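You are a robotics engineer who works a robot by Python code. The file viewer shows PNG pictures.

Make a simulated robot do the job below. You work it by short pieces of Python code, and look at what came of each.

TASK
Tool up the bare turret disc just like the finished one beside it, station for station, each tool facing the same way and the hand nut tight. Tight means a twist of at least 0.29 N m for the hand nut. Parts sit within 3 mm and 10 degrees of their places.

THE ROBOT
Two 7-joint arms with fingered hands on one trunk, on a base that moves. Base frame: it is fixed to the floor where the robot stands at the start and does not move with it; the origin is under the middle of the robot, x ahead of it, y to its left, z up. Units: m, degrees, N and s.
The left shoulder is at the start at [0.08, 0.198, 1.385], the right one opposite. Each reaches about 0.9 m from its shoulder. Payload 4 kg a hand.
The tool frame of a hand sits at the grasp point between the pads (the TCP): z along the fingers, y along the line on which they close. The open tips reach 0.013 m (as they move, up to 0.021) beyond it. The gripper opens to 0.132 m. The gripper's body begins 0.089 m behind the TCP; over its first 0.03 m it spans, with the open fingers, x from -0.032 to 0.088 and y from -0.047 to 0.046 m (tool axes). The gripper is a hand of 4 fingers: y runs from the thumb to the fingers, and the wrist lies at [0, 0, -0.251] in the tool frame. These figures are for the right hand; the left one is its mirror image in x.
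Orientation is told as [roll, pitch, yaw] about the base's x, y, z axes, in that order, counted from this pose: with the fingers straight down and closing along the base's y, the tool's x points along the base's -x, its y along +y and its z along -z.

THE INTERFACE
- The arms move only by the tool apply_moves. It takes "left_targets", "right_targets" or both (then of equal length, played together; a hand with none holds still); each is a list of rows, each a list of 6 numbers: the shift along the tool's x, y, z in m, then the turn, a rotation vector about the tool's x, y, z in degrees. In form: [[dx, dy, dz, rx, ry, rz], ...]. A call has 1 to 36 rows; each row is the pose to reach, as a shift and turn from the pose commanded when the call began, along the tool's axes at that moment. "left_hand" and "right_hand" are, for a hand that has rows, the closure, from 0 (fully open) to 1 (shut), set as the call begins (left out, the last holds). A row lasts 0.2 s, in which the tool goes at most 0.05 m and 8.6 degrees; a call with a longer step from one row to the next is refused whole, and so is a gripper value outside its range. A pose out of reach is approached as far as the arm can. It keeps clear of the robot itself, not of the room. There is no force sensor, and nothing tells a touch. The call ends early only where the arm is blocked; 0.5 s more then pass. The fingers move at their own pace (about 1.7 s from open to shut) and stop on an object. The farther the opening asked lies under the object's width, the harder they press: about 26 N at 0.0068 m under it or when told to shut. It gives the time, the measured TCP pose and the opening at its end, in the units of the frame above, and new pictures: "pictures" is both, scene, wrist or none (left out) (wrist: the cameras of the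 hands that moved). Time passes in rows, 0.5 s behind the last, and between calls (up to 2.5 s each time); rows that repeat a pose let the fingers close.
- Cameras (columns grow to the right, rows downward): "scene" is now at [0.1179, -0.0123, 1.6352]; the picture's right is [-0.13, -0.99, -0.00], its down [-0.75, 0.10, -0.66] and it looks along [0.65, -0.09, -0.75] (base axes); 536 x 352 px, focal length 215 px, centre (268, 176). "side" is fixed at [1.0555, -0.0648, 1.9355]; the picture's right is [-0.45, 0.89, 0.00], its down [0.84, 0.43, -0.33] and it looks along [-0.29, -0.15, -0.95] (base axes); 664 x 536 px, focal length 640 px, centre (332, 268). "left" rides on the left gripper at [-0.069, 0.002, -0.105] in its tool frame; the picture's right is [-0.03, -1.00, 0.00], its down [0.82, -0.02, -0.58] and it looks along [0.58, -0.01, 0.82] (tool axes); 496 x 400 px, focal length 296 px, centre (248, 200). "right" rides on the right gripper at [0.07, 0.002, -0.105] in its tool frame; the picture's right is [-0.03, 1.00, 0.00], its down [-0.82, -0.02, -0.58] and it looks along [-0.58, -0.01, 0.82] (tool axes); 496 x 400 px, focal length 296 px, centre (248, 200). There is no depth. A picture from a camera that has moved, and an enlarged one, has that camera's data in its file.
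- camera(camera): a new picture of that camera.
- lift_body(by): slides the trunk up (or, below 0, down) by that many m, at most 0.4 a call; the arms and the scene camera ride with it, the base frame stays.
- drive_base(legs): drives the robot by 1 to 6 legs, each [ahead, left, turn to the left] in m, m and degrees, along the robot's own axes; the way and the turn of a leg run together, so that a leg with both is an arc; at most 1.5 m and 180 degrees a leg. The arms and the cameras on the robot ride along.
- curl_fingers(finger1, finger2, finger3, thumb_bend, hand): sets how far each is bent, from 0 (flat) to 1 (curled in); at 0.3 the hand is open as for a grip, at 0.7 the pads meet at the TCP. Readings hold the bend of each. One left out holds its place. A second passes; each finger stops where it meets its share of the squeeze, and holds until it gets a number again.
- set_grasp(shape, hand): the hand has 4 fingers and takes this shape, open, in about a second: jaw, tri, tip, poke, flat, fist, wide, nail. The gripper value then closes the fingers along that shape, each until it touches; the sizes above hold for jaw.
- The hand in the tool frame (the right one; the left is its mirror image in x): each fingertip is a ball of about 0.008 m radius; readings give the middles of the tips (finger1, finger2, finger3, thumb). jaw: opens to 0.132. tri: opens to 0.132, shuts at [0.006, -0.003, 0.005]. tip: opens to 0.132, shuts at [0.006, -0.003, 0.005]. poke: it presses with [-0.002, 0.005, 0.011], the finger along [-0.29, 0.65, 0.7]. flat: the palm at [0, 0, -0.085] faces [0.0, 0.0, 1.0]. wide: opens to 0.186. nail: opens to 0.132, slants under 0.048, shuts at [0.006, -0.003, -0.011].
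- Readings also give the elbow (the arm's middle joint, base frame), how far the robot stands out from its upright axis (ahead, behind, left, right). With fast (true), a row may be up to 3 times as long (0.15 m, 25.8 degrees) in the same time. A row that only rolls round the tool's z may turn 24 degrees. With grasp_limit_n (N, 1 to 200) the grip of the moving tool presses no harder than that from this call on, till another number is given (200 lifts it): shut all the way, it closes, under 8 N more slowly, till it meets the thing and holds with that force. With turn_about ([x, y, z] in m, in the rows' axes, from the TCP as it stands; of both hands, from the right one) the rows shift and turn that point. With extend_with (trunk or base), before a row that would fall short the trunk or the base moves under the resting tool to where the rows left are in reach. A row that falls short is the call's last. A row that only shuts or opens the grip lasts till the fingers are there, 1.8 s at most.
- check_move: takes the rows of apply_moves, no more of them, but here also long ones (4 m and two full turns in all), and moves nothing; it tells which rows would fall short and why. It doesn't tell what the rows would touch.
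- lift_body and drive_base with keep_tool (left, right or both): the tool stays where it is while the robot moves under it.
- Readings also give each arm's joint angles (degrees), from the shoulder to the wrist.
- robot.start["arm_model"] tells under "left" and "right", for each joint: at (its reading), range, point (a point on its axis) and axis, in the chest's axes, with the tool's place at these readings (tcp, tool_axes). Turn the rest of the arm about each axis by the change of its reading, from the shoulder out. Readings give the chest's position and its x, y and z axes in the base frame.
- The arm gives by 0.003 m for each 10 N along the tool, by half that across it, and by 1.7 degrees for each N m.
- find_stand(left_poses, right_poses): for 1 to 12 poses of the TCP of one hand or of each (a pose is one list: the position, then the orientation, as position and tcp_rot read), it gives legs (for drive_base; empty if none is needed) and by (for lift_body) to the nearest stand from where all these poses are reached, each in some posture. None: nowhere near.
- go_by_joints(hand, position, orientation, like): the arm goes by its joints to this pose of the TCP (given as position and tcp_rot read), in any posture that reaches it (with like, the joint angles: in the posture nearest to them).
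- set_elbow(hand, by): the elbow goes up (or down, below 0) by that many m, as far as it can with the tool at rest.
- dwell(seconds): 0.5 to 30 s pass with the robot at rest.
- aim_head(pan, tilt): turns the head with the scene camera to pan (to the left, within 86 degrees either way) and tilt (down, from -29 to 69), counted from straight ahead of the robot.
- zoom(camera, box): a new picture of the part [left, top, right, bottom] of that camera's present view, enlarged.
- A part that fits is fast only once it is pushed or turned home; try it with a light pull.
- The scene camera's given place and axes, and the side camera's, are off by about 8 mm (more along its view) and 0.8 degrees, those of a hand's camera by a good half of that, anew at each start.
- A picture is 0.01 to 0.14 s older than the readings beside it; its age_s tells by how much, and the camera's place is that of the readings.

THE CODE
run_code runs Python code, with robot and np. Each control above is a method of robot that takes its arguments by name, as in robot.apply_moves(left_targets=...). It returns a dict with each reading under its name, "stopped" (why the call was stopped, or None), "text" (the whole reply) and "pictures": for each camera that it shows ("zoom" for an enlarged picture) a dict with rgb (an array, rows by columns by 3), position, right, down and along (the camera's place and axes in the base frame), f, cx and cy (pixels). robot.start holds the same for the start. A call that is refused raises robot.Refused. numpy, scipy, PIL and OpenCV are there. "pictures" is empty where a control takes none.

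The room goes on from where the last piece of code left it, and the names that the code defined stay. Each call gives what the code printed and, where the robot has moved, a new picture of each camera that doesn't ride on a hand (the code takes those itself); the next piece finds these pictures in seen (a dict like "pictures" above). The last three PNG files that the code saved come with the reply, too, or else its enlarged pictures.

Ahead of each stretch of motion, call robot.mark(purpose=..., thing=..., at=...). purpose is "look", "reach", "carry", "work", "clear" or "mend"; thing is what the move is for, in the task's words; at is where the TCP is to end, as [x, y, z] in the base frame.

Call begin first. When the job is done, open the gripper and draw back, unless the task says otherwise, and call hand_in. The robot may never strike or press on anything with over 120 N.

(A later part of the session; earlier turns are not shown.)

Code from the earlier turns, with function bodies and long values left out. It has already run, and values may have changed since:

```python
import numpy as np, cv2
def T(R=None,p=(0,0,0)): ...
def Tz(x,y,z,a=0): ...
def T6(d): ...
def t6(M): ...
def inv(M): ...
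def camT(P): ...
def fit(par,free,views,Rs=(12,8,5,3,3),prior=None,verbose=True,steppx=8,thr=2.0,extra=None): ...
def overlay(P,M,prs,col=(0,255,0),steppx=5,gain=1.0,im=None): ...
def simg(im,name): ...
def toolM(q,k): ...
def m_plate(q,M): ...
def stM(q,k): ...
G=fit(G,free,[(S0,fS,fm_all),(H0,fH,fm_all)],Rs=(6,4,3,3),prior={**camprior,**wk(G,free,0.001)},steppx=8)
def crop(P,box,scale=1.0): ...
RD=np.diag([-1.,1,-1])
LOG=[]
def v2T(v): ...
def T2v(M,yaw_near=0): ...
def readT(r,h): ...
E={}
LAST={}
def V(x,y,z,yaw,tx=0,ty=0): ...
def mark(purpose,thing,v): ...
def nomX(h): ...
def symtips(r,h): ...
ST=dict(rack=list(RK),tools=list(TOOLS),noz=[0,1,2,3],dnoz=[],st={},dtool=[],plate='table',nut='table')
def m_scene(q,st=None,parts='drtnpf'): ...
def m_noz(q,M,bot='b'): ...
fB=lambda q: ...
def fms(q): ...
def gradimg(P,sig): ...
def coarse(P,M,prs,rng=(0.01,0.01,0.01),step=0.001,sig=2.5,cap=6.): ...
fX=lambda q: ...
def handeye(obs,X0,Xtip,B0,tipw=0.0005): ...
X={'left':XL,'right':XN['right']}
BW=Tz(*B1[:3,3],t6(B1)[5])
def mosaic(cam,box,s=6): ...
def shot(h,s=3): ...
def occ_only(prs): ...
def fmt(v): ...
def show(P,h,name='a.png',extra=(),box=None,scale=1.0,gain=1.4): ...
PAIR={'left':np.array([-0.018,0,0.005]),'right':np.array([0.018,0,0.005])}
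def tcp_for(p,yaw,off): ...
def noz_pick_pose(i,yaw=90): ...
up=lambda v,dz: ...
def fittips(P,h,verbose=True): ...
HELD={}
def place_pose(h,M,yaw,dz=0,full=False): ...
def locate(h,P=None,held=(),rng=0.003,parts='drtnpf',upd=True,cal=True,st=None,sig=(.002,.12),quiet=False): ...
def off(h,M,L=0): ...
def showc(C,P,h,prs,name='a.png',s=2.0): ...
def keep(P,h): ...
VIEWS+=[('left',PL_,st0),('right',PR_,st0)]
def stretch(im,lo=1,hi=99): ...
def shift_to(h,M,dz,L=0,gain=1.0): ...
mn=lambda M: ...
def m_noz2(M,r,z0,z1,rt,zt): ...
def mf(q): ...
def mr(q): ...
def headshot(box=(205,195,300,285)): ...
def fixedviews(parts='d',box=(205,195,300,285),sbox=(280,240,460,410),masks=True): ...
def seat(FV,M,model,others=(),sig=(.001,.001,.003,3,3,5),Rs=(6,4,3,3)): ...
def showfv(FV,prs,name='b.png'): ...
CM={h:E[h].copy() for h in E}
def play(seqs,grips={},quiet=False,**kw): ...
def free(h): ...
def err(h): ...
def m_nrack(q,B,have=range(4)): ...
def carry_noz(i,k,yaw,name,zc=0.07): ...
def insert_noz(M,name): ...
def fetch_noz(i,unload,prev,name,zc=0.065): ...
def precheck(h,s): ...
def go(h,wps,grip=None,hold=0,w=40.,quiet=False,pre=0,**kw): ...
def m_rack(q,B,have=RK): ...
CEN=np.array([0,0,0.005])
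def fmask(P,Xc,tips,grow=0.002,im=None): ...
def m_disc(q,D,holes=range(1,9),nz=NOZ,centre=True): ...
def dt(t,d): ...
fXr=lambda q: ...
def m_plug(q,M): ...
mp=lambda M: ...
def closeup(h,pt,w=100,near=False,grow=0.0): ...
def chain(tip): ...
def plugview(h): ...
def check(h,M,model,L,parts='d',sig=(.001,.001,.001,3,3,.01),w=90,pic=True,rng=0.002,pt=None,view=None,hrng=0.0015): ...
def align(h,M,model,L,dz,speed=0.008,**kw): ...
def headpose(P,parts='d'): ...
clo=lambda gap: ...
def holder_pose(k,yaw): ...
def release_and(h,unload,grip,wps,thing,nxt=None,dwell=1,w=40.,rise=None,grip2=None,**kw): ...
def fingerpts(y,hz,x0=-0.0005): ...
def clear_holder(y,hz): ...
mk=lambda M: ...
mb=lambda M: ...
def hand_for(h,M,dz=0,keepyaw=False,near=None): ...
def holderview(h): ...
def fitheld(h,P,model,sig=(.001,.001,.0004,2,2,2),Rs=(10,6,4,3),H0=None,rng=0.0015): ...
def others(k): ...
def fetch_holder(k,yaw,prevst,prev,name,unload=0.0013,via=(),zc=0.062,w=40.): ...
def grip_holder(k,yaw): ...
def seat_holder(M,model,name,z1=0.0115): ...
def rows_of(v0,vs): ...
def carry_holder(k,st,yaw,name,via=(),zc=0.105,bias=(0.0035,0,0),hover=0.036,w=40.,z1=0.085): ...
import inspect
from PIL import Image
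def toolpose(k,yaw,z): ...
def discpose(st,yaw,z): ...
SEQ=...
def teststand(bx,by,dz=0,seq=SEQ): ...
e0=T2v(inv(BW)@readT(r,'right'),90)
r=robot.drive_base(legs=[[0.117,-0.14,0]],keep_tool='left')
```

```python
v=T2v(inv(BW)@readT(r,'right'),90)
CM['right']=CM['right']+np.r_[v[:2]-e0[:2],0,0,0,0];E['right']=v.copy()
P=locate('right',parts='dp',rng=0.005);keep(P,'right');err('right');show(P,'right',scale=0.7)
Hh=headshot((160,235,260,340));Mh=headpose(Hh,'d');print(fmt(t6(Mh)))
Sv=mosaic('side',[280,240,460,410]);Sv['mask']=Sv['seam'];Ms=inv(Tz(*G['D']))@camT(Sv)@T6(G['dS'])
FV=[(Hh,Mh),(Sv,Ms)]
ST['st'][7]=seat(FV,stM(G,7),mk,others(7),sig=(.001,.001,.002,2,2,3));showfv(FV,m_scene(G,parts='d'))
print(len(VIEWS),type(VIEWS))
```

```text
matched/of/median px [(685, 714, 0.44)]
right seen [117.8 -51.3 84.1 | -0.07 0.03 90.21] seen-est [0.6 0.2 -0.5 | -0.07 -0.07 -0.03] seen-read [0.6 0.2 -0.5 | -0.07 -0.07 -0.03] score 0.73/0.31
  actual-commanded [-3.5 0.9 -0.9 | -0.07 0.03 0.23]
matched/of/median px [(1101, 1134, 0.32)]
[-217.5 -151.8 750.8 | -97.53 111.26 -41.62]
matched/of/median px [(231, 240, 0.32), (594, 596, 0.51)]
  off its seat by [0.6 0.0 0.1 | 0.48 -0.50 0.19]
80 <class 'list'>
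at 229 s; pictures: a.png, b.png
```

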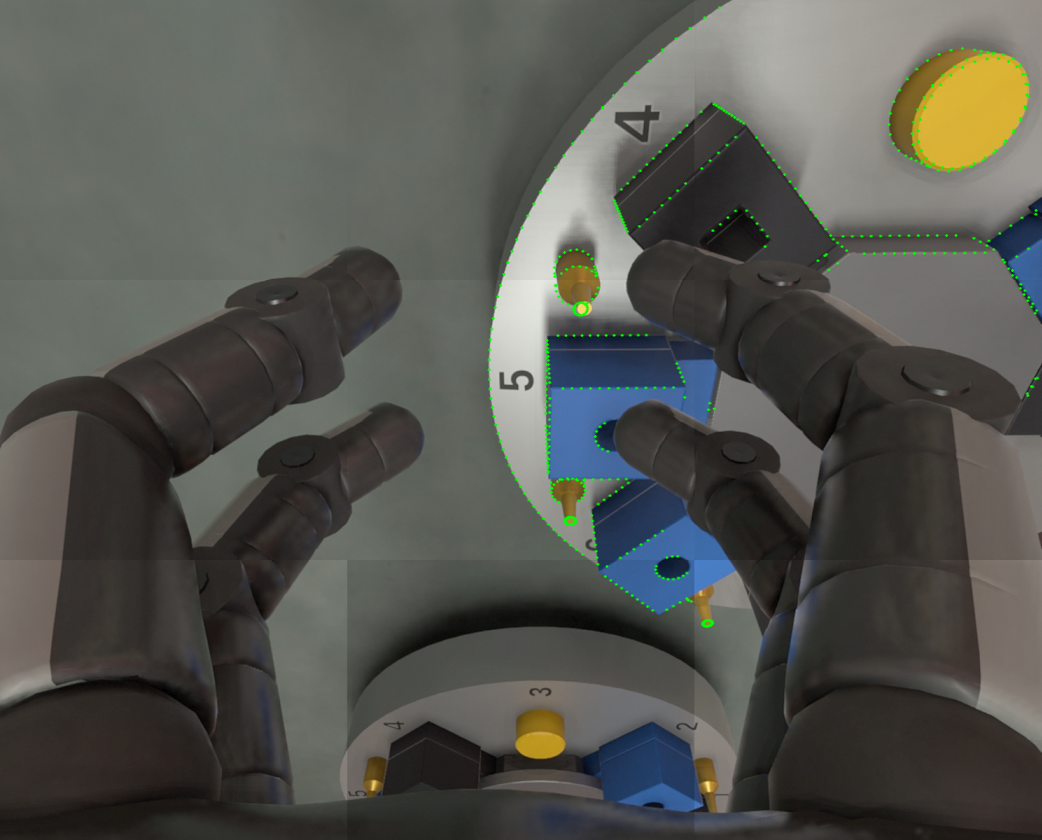

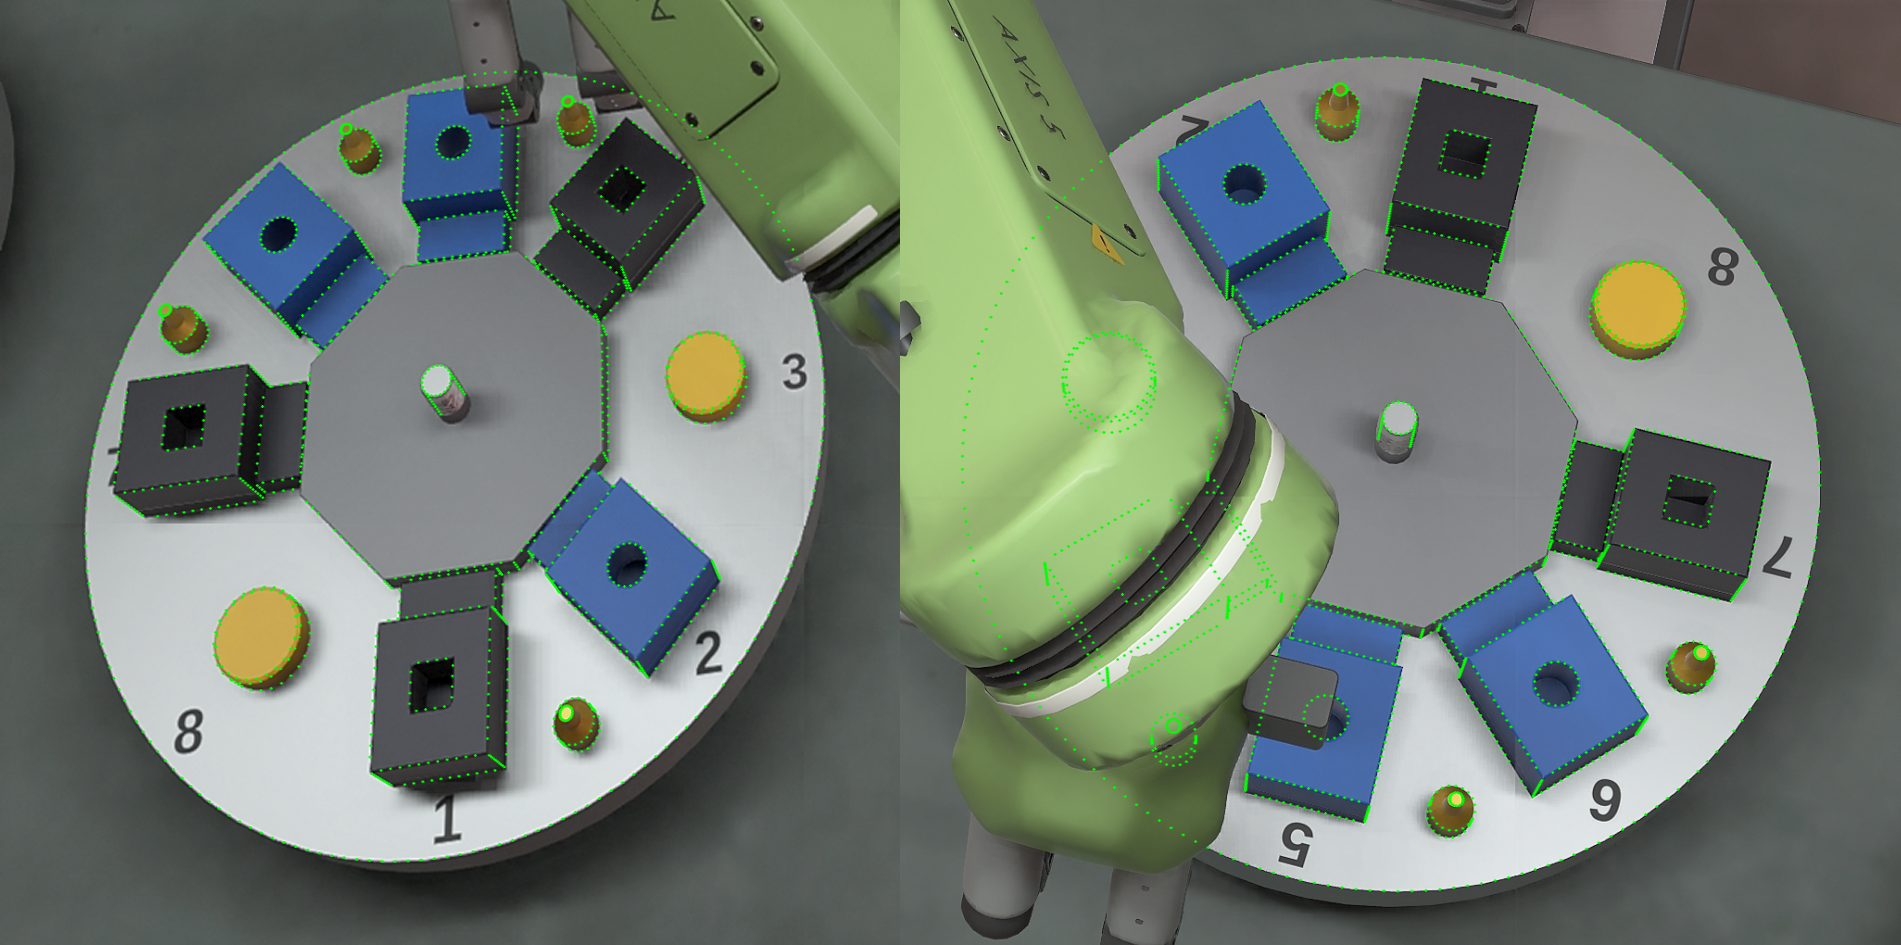

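```python
A=mosaic('scene',[240,190,330,250]);B_=mosaic('scene',[65,215,165,310])
print(A['rgb'].shape,B_['rgb'].shape)
Image.fromarray(A['rgb']).save('a.png');Image.fromarray(B_['rgb']).save('b.png')
C_=mosaic('side',[80,380,270,480]);Image.fromarray(C_['rgb']).save('c.png')
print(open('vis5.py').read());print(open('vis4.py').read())
```

```text
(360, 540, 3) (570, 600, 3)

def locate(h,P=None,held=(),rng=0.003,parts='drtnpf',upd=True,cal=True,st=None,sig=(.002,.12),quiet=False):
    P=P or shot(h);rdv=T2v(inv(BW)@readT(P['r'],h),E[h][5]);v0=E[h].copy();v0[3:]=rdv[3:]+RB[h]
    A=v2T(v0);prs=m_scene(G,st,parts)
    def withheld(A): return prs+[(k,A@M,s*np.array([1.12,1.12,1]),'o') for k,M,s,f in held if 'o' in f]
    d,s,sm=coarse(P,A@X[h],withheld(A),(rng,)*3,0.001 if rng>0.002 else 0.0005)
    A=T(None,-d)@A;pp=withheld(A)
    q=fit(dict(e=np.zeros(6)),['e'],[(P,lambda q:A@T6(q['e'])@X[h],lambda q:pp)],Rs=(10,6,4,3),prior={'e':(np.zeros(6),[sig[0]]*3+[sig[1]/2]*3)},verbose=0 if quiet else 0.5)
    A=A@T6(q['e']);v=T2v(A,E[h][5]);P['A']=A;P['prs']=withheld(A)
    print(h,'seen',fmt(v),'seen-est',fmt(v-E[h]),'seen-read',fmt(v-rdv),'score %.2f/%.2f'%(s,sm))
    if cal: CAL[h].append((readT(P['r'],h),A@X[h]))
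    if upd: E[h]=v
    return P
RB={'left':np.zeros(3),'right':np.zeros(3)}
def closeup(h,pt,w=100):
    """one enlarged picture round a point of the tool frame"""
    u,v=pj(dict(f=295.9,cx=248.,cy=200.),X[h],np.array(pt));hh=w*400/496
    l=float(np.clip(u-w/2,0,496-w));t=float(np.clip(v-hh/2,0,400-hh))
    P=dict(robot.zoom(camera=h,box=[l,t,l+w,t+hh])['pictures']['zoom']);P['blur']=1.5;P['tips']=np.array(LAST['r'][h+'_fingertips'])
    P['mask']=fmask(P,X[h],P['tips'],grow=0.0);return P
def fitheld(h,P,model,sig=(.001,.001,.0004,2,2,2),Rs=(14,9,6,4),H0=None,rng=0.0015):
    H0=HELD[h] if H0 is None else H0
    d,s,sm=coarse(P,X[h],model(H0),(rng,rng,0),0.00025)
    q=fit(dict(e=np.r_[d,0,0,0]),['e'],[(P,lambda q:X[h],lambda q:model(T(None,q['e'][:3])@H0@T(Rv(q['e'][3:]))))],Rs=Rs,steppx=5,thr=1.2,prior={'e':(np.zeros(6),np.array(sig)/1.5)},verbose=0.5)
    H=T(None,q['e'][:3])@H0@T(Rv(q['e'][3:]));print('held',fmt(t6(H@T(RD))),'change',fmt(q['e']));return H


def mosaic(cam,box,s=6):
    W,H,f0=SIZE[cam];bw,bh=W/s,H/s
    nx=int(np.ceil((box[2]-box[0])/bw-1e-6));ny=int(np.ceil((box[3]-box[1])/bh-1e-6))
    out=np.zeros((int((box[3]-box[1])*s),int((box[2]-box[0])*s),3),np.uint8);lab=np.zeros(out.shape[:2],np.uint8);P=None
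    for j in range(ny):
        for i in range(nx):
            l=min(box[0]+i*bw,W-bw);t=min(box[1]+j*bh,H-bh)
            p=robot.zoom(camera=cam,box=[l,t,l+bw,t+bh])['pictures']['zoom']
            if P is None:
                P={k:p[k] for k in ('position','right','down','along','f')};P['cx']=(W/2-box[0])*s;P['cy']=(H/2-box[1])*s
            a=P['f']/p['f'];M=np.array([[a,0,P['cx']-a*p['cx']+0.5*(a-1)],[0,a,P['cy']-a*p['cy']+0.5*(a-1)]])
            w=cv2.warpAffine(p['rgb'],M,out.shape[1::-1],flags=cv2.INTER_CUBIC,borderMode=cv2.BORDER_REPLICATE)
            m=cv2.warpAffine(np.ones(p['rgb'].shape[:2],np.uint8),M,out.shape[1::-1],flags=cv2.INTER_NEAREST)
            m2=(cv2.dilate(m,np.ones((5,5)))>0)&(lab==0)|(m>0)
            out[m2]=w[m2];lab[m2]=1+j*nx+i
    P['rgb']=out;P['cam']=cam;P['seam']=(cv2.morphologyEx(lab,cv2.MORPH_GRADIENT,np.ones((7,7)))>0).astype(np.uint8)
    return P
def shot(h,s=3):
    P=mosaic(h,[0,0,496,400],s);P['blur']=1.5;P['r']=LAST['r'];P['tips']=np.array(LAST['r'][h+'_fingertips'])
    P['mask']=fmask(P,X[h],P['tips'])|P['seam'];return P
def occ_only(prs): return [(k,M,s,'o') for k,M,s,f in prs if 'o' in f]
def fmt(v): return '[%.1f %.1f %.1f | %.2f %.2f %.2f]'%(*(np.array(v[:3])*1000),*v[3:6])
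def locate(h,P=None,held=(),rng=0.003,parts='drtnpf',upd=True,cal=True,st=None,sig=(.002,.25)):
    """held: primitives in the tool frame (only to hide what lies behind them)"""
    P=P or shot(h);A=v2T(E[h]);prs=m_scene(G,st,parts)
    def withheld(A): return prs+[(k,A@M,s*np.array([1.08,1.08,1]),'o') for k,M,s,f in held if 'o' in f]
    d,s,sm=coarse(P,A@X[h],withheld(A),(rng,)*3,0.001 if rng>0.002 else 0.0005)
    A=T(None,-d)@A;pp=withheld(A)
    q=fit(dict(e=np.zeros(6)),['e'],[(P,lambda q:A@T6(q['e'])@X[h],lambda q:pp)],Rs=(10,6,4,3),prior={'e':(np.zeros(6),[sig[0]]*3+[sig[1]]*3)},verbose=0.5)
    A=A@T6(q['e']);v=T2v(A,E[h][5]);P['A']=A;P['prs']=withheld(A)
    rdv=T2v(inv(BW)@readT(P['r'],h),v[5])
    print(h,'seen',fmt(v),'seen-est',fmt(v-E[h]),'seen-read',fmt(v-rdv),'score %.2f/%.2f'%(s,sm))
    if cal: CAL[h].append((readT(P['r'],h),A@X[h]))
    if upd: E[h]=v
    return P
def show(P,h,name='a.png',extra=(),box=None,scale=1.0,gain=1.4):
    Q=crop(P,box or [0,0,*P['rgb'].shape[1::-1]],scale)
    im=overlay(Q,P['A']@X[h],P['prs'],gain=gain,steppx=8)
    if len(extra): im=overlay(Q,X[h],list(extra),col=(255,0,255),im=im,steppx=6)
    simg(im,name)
at 229 s; pictures: a.png, b.png, c.png
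```

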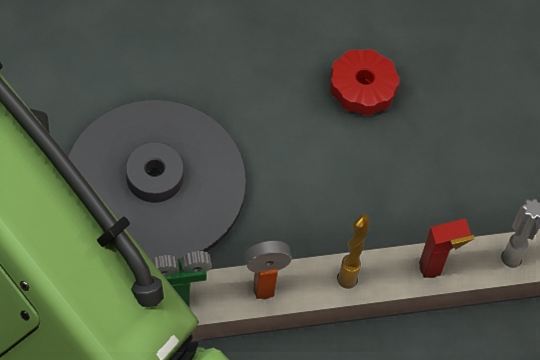

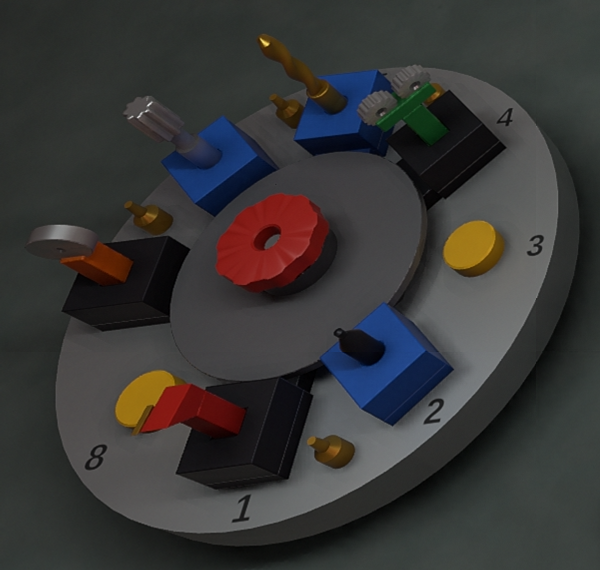

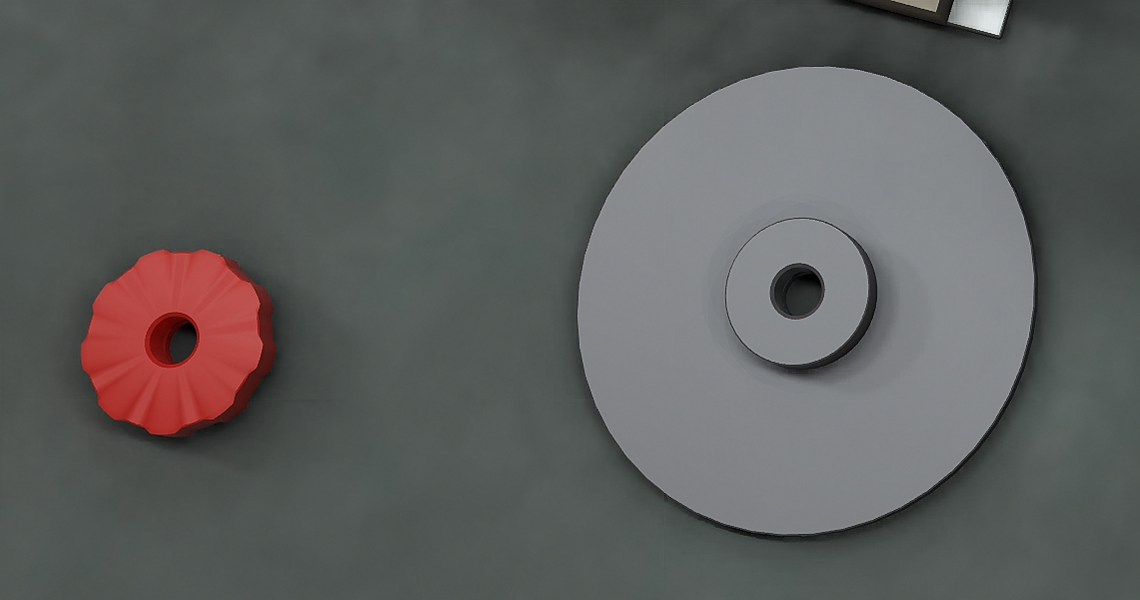

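```python
def fixedviews(parts='d',box=(160,235,260,340),sbox=(280,240,460,410),masks=True):
    Hh=headshot(box);Sv=mosaic('side',list(sbox));Sv['mask']=Sv['seam'];out=[]
    prs=m_scene(G,parts=parts)
    for Pp,M0 in ((Hh,inv(BW)@camT(Hh)@T6(G['dH'])),(Sv,inv(Tz(*G['D']))@camT(Sv)@T6(G['dS']))):
        if Pp is Hh:
            d,s,sm=coarse(Pp,M0,prs,(0.009,0.009,0.006),0.001,sig=1.5);M0=T(None,-d)@M0
        sg=[.004]*3+[.2]*3 if Pp is Hh else [.0002]*3+[.01]*3
        q=fit(dict(e=np.zeros(6)),['e'],[(Pp,lambda q:M0@T6(q['e']),lambda q:prs)],Rs=(5,3,3),prior={'e':(np.zeros(6),sg)},verbose=0.5)
        out.append((Pp,M0@T6(q['e'])))
    return out
gp=V(G['PL'][0],G['PL'][1],G['PL'][2]+G['plate'][1]+0.0102+0.005,90)
free('right');mark('reach','clamp plate',gp)
b=np.array([0.003,-0.0005,0,0,0,0])
r=go('right',[(up(gp+b,0.07),0.22,0.03),(up(gp+b,0.02),0.08)])
P=locate('right',parts='tp',rng=0.005);keep(P,'right');err('right');show(P,'right',scale=0.8)
print(fmt(E['right']-gp))
```

```text
t=230.9 right read(B) [ 229.4 -207.4  -18.7] [-0.    0.2  90.24] est [ 233.  -207.2  -18.2] [ 0.  0. 90.] gap 0.0439 stopped None q [-14.2, 25.3, 12.4, 57.1, 141.0, 116.5, -24.8] chest z 1.4059
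matched/of/median px [(298, 307, 0.4)]
right seen [231.5 -205.0 -18.8 | -0.09 0.25 90.15] seen-est [-1.6 2.2 -0.7 | -0.09 0.25 0.15] seen-read [2.1 2.4 -0.1 | -0.09 0.05 -0.09] score 0.55/0.18
  actual-commanded [-1.6 2.2 -0.7 | -0.09 0.25 0.15]
[1.4 1.7 19.3 | -0.09 0.25 0.15]
at 231 s; pictures: scene, side, a.png
```

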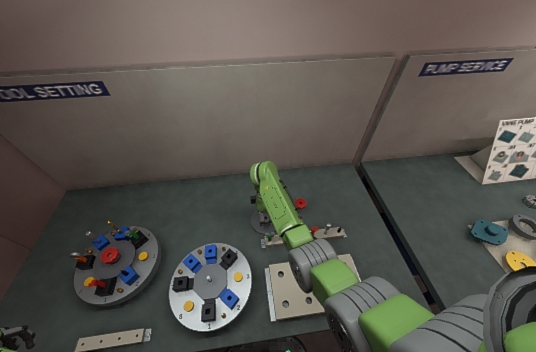

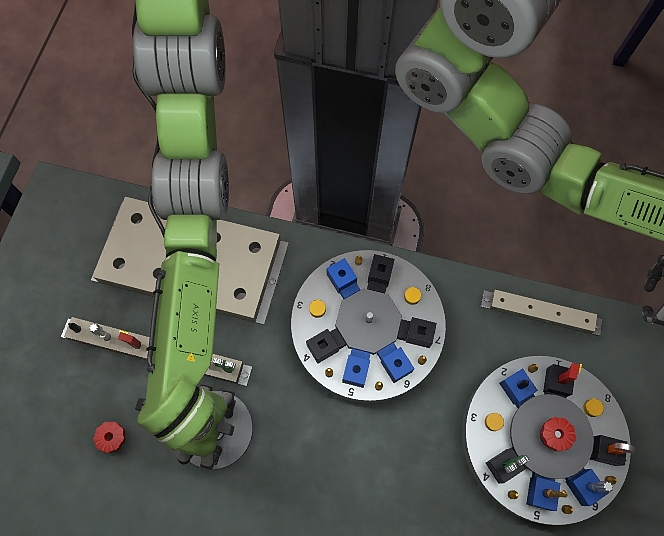

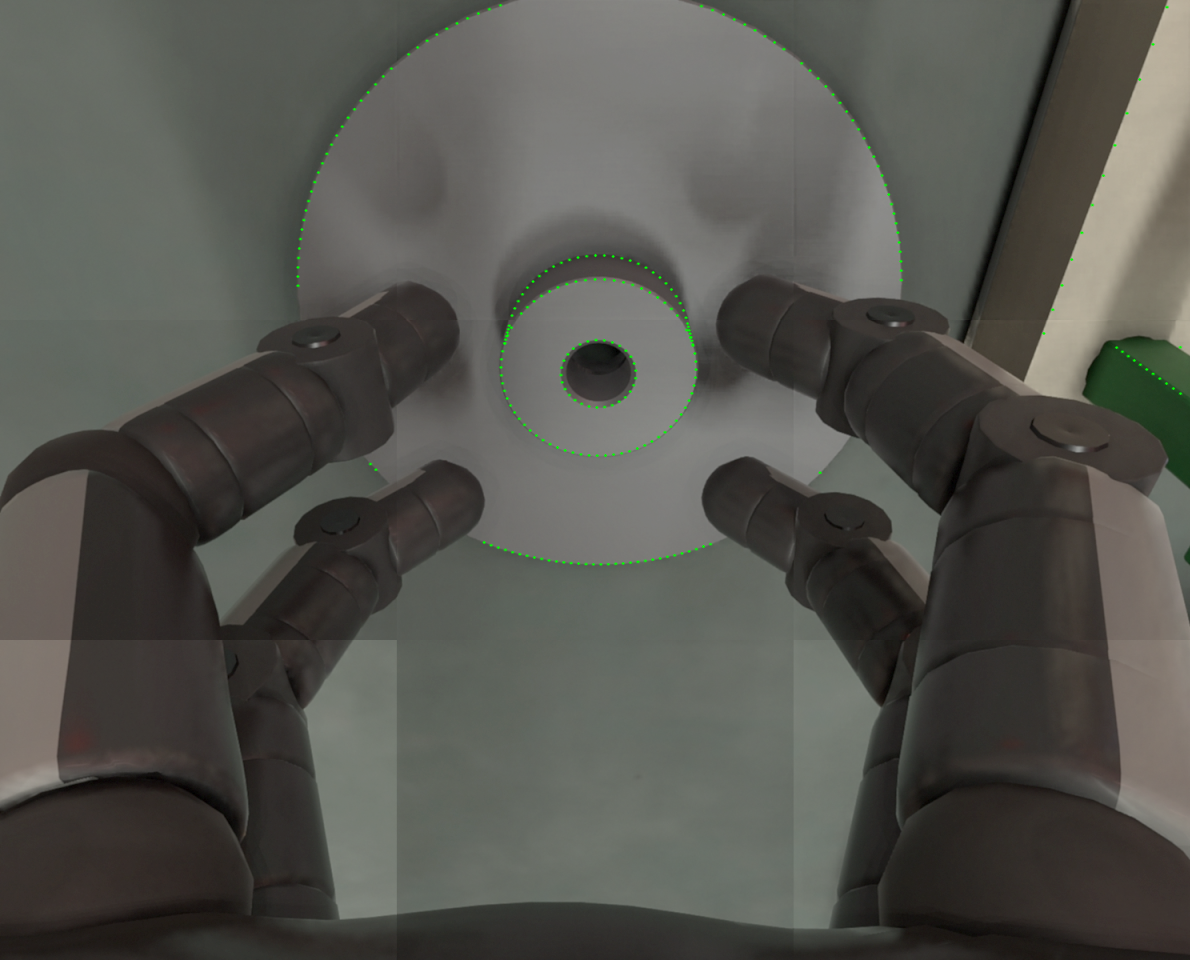

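```python
PLM=T(None,G['PL'])
g=gp.copy();g[3:]=E['right'][3:]
r=go('right',[(up(g,0.010),0.03),(up(g,0.0004),0.025)],quiet=True)
P=locate('right',parts='p',rng=0.002,quiet=True);keep(P,'right');d=E['right']-g;print('to grasp',fmt(d))
t=E['right'].copy();t[:3]-=0.6*d[:3]
r=go('right',[(t,0.01)] if np.abs(d[:3]).max()>0.0008 else [],grip=1.0,hold=4,quiet=True);print(r['right_fingertips'],r['right_finger_gap'])
P=locate('right',parts='p',rng=0.003,quiet=True);err('right')
HELD['right']=inv(P['A'])@PLM;print('held',fmt(t6(HELD['right']@T(RD))));show(P,'right',scale=0.8)
```

```text
right seen [229.4 -207.2 -38.0 | -0.01 0.15 90.24] seen-est [-0.7 -0.5 -0.2 | 0.08 -0.11 0.09] seen-read [3.0 1.3 -1.3 | -0.01 0.05 -0.00] score 0.57/0.27
to grasp [-0.7 -0.5 0.2 | 0.08 -0.11 0.09]
[[0.0175, 0.0155, 0.0046], [-0.0176, 0.0132, 0.0041], [-0.0179, -0.0158, 0.0041], [0.0197, -0.0143, 0.0032]] 0.02
right seen [228.8 -206.5 -39.6 | 0.06 0.24 90.24] seen-est [-0.5 0.7 -1.6 | 0.07 0.09 0.00] seen-read [1.2 2.8 -2.4 | 0.06 0.04 0.00] score 0.56/0.20
  actual-commanded [-2.9 2.3 -2.5 | 0.06 0.24 0.24]
held [0.2 -1.3 18.6 | 0.23 -0.14 90.24]
at 235 s; pictures: scene, side, a.png
```

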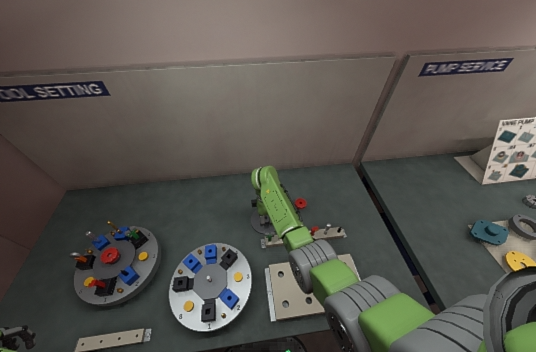

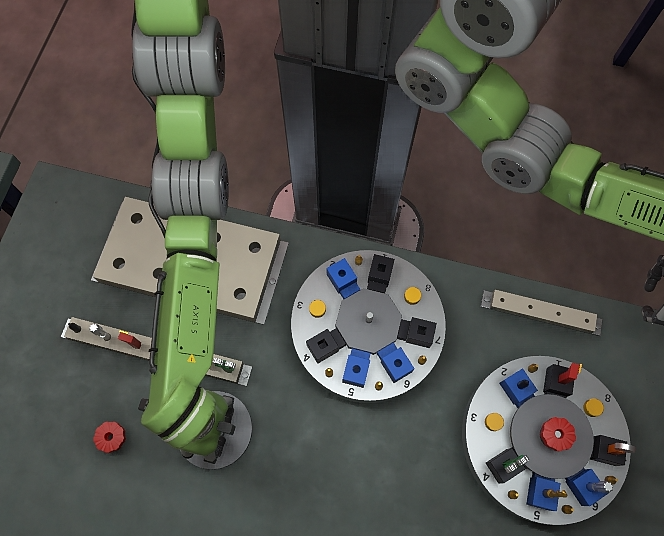

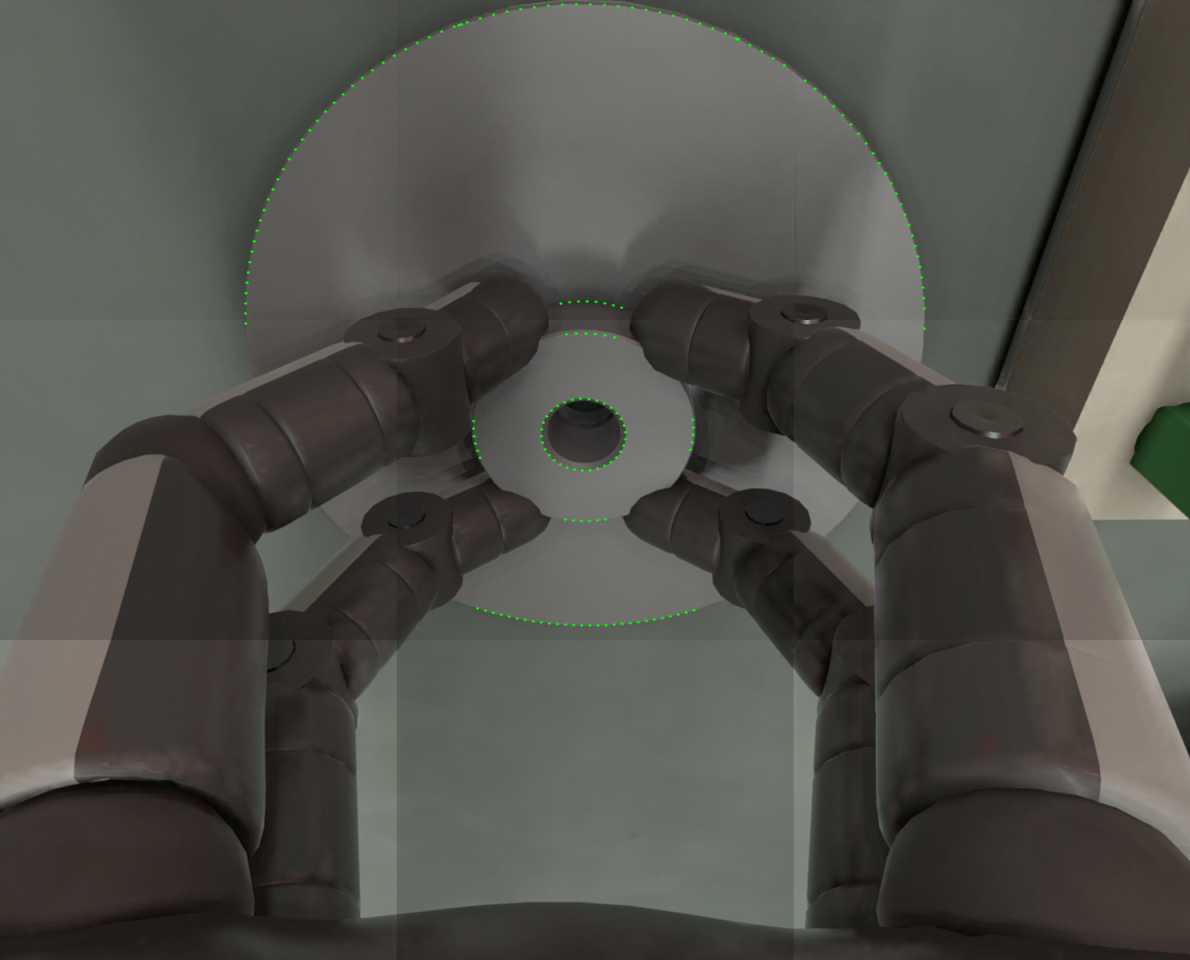

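```python
def mpl(M): return m_plate(G,M)
PS=T(None,(0,0,G['ho']))
free('right');e=E['right'].copy();mark('carry','clamp plate',V(0,0,G['ho']+0.0186,120))
r=go('right',[(up(e,0.025),0.05)]);print(r['right_fingertips'])
ST['plate']='held'
def heldfit(h,model,sig=(.001,.001,.001,1.5,1.5,.01),P=None):
    P=P or shot(h);HELD[h]=fitheld(h,P,model,sig=sig,rng=0);return P
P=heldfit('right',mpl);simg(overlay(crop(P,[0,0,1488,1200],0.8),X['right'],mpl(HELD['right']),gain=1.4,steppx=8),'a.png')
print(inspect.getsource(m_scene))
```

```text
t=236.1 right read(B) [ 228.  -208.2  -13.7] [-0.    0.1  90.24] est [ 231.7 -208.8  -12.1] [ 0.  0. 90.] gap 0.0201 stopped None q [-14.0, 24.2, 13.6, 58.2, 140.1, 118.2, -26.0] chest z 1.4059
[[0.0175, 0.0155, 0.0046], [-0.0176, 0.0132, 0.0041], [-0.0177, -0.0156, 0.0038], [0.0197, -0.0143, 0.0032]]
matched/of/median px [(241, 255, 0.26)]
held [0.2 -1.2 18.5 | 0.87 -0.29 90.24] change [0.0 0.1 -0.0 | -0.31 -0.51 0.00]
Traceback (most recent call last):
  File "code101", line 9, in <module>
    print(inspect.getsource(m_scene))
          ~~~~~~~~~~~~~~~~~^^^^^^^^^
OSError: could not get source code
at 236 s; pictures: scene, side, a.png
```

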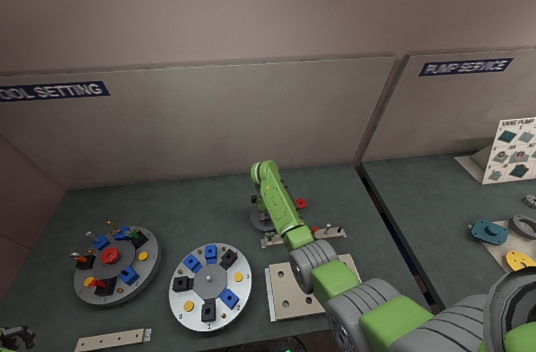

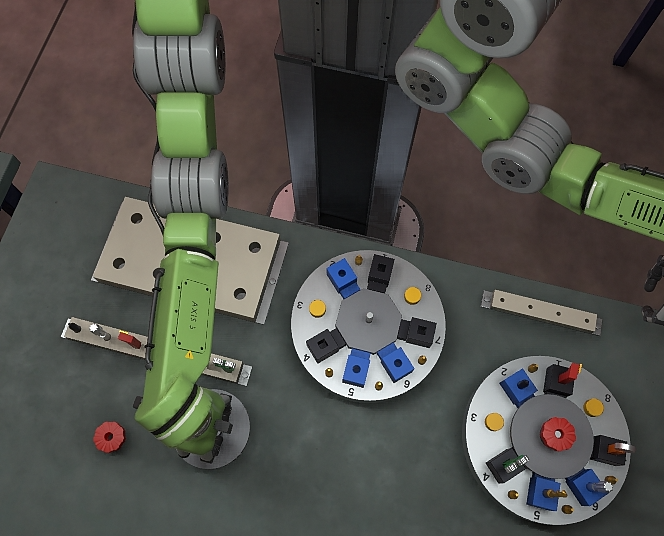

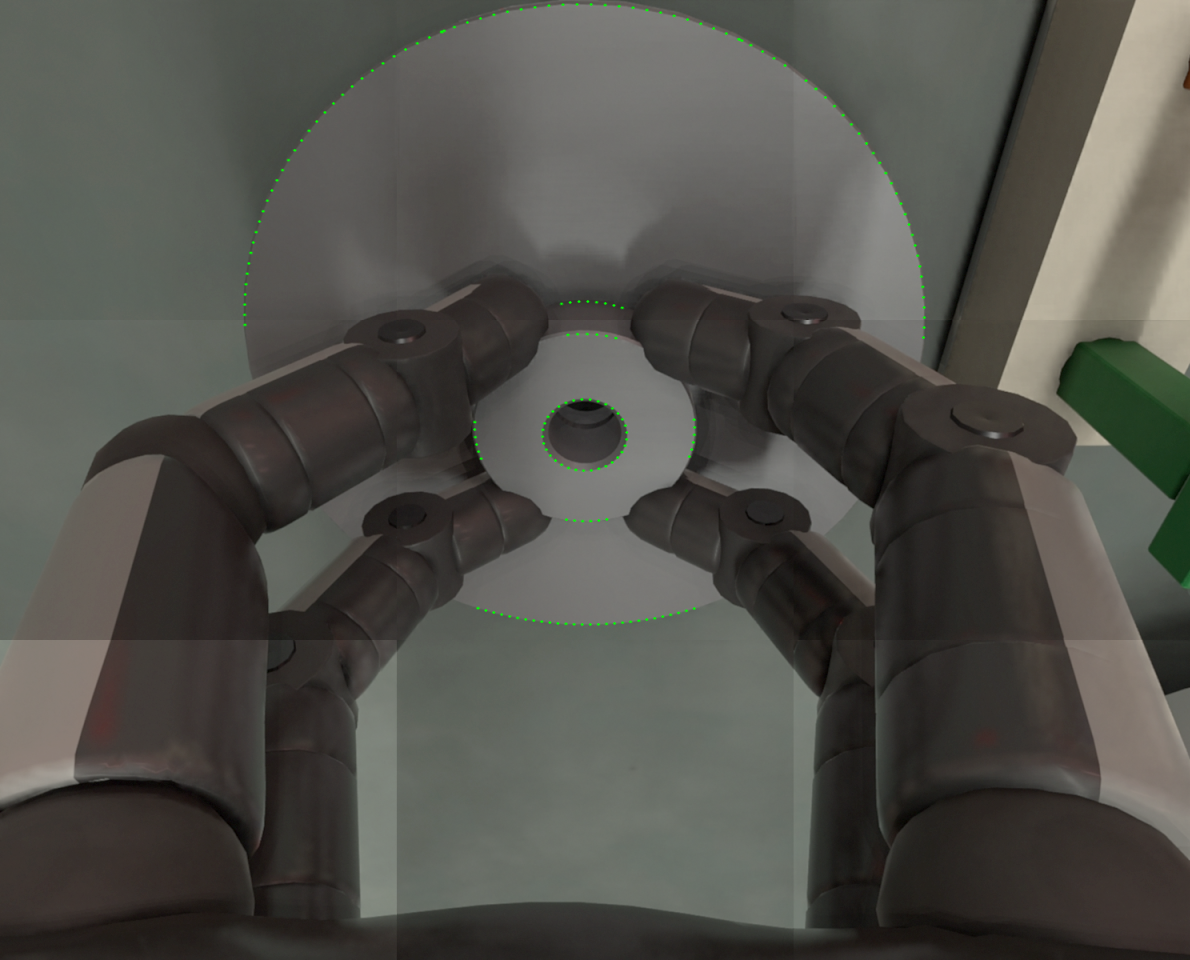

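```python
print(len(m_scene(G,parts='p')),len(m_scene(G,parts='d')))
s_=''.join(open(f).read() for f in ['vis2.py','vis3.py'])
i=s_.find('def m_scene');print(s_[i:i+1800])
e=E['right'].copy();yaw=125
tg=hand_for('right',PS,0.039,near=90);tg=place_pose('right',PS,yaw,0.039);tg[:3]+=[0.004,-0.0015,0.001];hi=tg.copy();hi[2]=0.095
print(fmt(tg))
r=go('right',[(V(e[0],e[1],0.078,e[5]),0.14,0.025),(hi,0.2,0.015),(tg,0.05)])
P=locate('right',held=mpl(HELD['right']),parts='df',rng=0.005);keep(P,'right');err('right')
heldfit('right',mpl,P=P);d=off('right',PS)
show(P,'right',extra=mpl(HELD['right']),scale=0.8)
```

```text
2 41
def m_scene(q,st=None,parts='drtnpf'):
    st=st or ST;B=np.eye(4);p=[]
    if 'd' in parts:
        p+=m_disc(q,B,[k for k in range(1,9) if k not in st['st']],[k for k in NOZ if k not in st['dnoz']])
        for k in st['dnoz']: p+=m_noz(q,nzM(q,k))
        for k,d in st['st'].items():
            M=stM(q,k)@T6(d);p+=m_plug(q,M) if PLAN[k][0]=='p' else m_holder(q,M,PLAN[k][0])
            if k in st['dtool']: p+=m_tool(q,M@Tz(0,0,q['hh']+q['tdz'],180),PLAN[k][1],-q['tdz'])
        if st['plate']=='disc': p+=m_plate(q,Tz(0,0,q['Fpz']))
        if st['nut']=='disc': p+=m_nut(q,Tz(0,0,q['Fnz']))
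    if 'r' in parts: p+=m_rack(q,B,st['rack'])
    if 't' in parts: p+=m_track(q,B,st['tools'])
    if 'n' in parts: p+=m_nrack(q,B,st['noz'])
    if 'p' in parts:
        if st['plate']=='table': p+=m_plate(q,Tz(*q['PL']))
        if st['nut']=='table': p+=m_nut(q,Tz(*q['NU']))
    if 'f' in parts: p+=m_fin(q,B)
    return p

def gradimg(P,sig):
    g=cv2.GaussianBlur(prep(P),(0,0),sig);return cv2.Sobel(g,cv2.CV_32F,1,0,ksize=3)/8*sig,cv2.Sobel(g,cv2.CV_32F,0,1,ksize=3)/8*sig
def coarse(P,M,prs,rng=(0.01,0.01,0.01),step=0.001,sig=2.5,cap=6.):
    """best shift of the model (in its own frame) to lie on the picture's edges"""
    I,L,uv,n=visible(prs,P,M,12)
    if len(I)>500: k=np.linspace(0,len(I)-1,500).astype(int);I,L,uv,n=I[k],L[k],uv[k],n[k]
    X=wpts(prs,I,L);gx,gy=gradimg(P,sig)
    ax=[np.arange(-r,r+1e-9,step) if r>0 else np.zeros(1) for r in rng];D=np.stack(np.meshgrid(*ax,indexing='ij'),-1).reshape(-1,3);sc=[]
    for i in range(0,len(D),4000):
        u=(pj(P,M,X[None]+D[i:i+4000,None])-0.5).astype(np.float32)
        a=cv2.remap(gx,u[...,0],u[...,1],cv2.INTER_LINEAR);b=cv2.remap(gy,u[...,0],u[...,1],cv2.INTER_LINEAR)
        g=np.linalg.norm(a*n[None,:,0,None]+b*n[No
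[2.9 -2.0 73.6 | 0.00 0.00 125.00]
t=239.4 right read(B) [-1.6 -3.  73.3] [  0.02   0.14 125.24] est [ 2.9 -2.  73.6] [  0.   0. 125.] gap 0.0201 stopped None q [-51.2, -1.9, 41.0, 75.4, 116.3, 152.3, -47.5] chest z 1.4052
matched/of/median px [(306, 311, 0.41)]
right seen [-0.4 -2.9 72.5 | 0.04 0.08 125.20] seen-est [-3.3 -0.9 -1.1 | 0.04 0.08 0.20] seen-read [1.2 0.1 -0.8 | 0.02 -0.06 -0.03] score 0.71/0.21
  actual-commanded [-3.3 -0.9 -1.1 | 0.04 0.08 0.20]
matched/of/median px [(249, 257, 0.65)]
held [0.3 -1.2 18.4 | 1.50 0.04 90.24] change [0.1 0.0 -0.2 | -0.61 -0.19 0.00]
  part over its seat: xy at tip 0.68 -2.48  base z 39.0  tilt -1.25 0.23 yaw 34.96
at 239 s; pictures: scene, side, a.png
```

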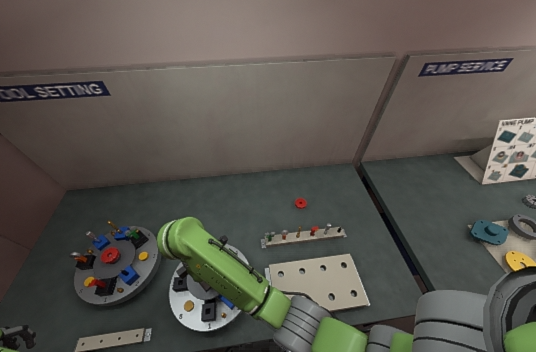

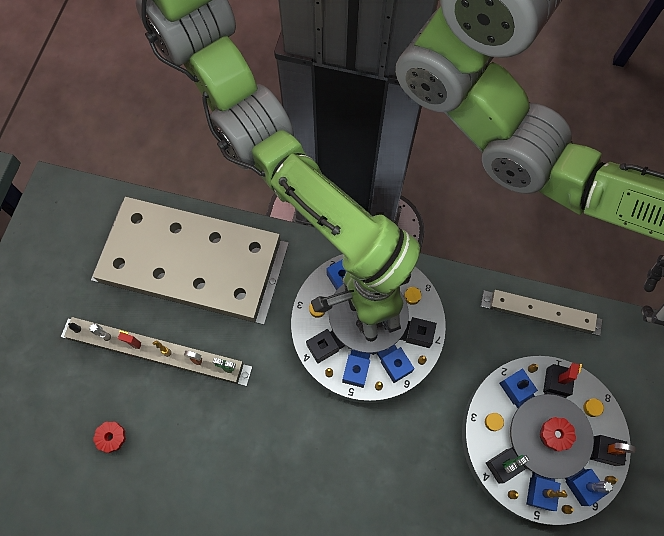

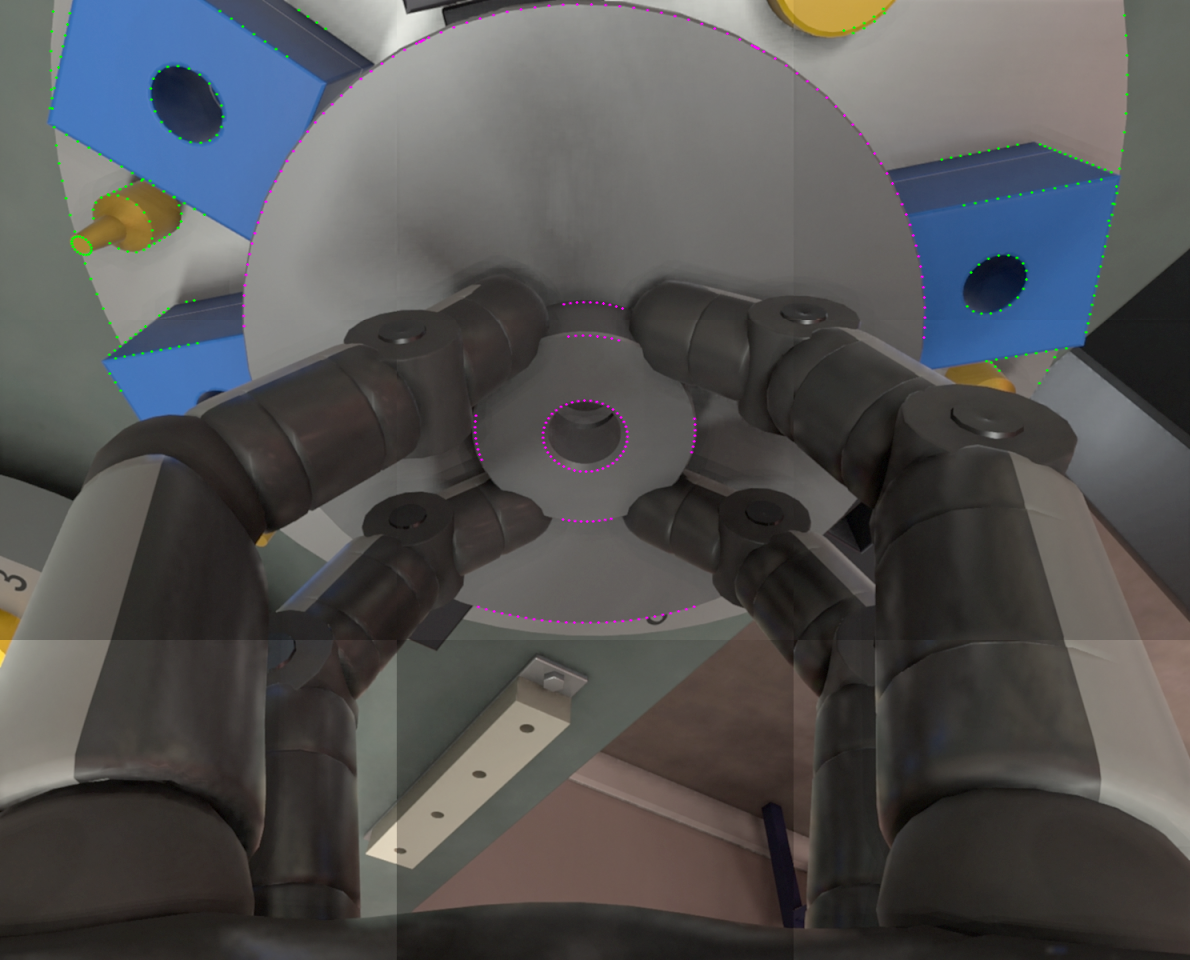

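```python
def platecheck(pic=True,rng=0.002):
    P=locate('right',held=mpl(HELD['right']),parts='d',rng=rng,quiet=True);keep(P,'right');err('right')
    heldfit('right',mpl,P=P,sig=(.0007,.0007,.001,1,1,.01));d=off('right',PS)
    if pic: show(P,'right',extra=mpl(HELD['right']),scale=0.7)
    return P,d
r=go('right',[(shift_to('right',PS,0.034),0.012)],quiet=True)
P,d=platecheck()
```

```text
right seen [-0.8 -0.1 67.2 | -0.06 0.14 125.27] seen-est [0.3 0.4 -0.3 | -0.10 0.06 0.07] seen-read [0.9 0.1 -0.1 | -0.02 -0.09 0.04] score 0.71/0.36
  actual-commanded [-3.0 -0.6 -1.4 | -0.06 0.14 0.27]
matched/of/median px [(246, 254, 0.64)]
held [0.3 -1.1 18.4 | 1.70 0.02 90.24] change [-0.0 0.0 -0.0 | -0.12 -0.14 0.00]
  part over its seat: xy at tip 0.29 0.32  base z 33.8  tilt -1.37 0.34 yaw 35.03
at 241 s; pictures: scene, side, a.png
```

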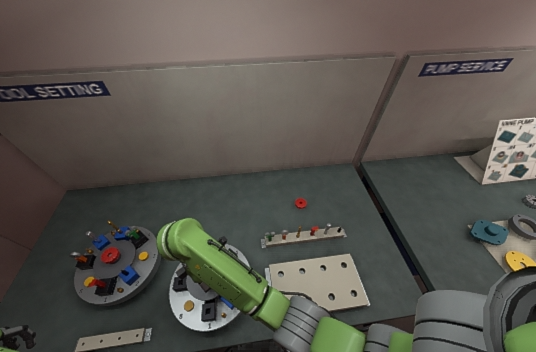

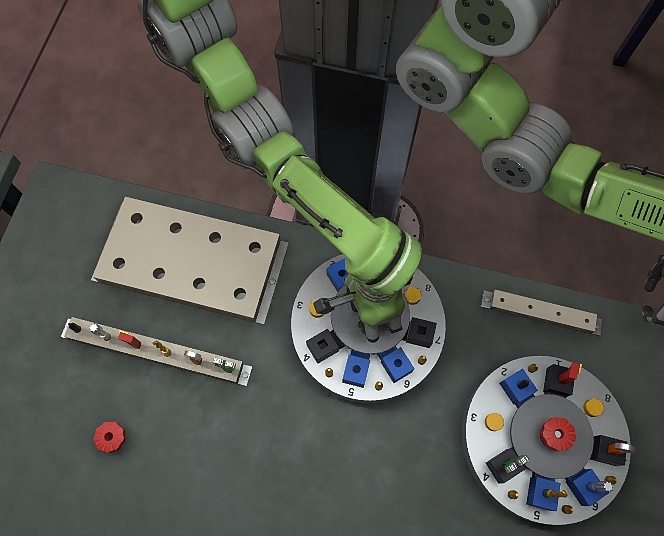

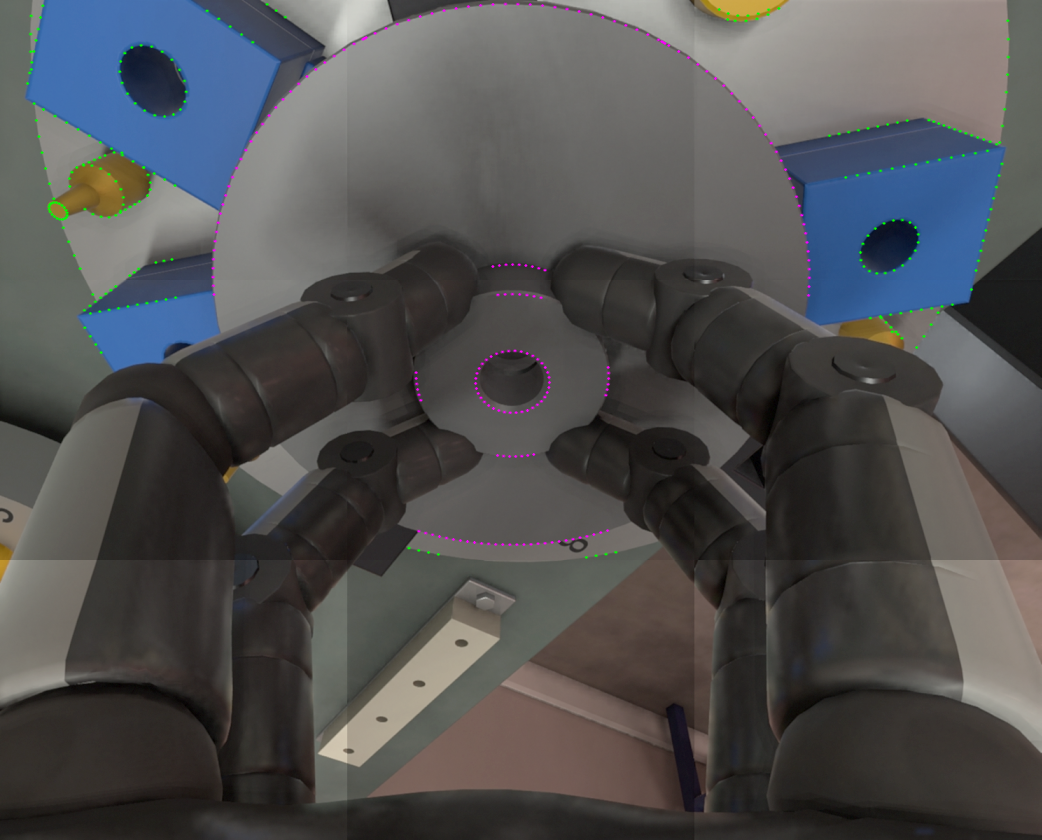

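```python
r=go('right',[(shift_to('right',PS,0.026),0.015),(shift_to('right',PS,0.020),0.025)],quiet=True)
P,d=platecheck(pic=False)
c=v2T(E['right'])@HELD['right']
if c[2,3]-PS[2,3]<0.0215:
    r=go('right',[(shift_to('right',PS,0.004),0.03),(shift_to('right',PS,-0.0008),0.015)],quiet=True)
    P,d=platecheck(rng=0.003)
else: show(P,'right',extra=mpl(HELD['right']),scale=0.7)
print(r['right_fingertips'])
```

```text
right seen [-1.0 -0.5 53.8 | -0.04 0.04 125.23] seen-est [0.1 -0.0 0.3 | 0.01 -0.09 -0.04] seen-read [0.9 -0.1 -0.7 | -0.07 -0.10 0.09] score 0.71/0.38
  actual-commanded [-3.0 -0.6 -1.1 | -0.04 0.04 0.23]
matched/of/median px [(245, 256, 0.68)]
held [0.2 -1.1 18.4 | 1.85 -0.07 90.23] change [-0.0 0.0 0.0 | -0.04 -0.16 -0.00]
  part over its seat: xy at tip 0.06 -0.04  base z 20.3  tilt -1.61 0.27 yaw 34.99
right seen [-1.4 0.0 35.3 | 0.04 0.36 125.27] seen-est [-0.4 0.5 2.7 | 0.08 0.31 0.04] seen-read [0.9 0.1 -1.4 | -0.17 -0.04 -0.07] score 0.61/0.27
  actual-commanded [-3.3 -0.2 1.6 | 0.04 0.36 0.27]
matched/of/median px [(219, 258, 0.67)]
held [0.3 -1.0 18.4 | 0.89 -0.18 90.24] change [0.0 0.2 0.0 | 0.68 0.55 0.00]
  part over its seat: xy at tip -0.60 0.39  base z 1.8  tilt -0.46 -0.06 yaw 35.03
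[[0.0175, 0.0155, 0.0046], [-0.0176, 0.0132, 0.0041], [-0.0177, -0.0156, 0.0038], [0.0191, -0.0154, 0.0021]]
at 244 s; pictures: scene, side, a.png
```

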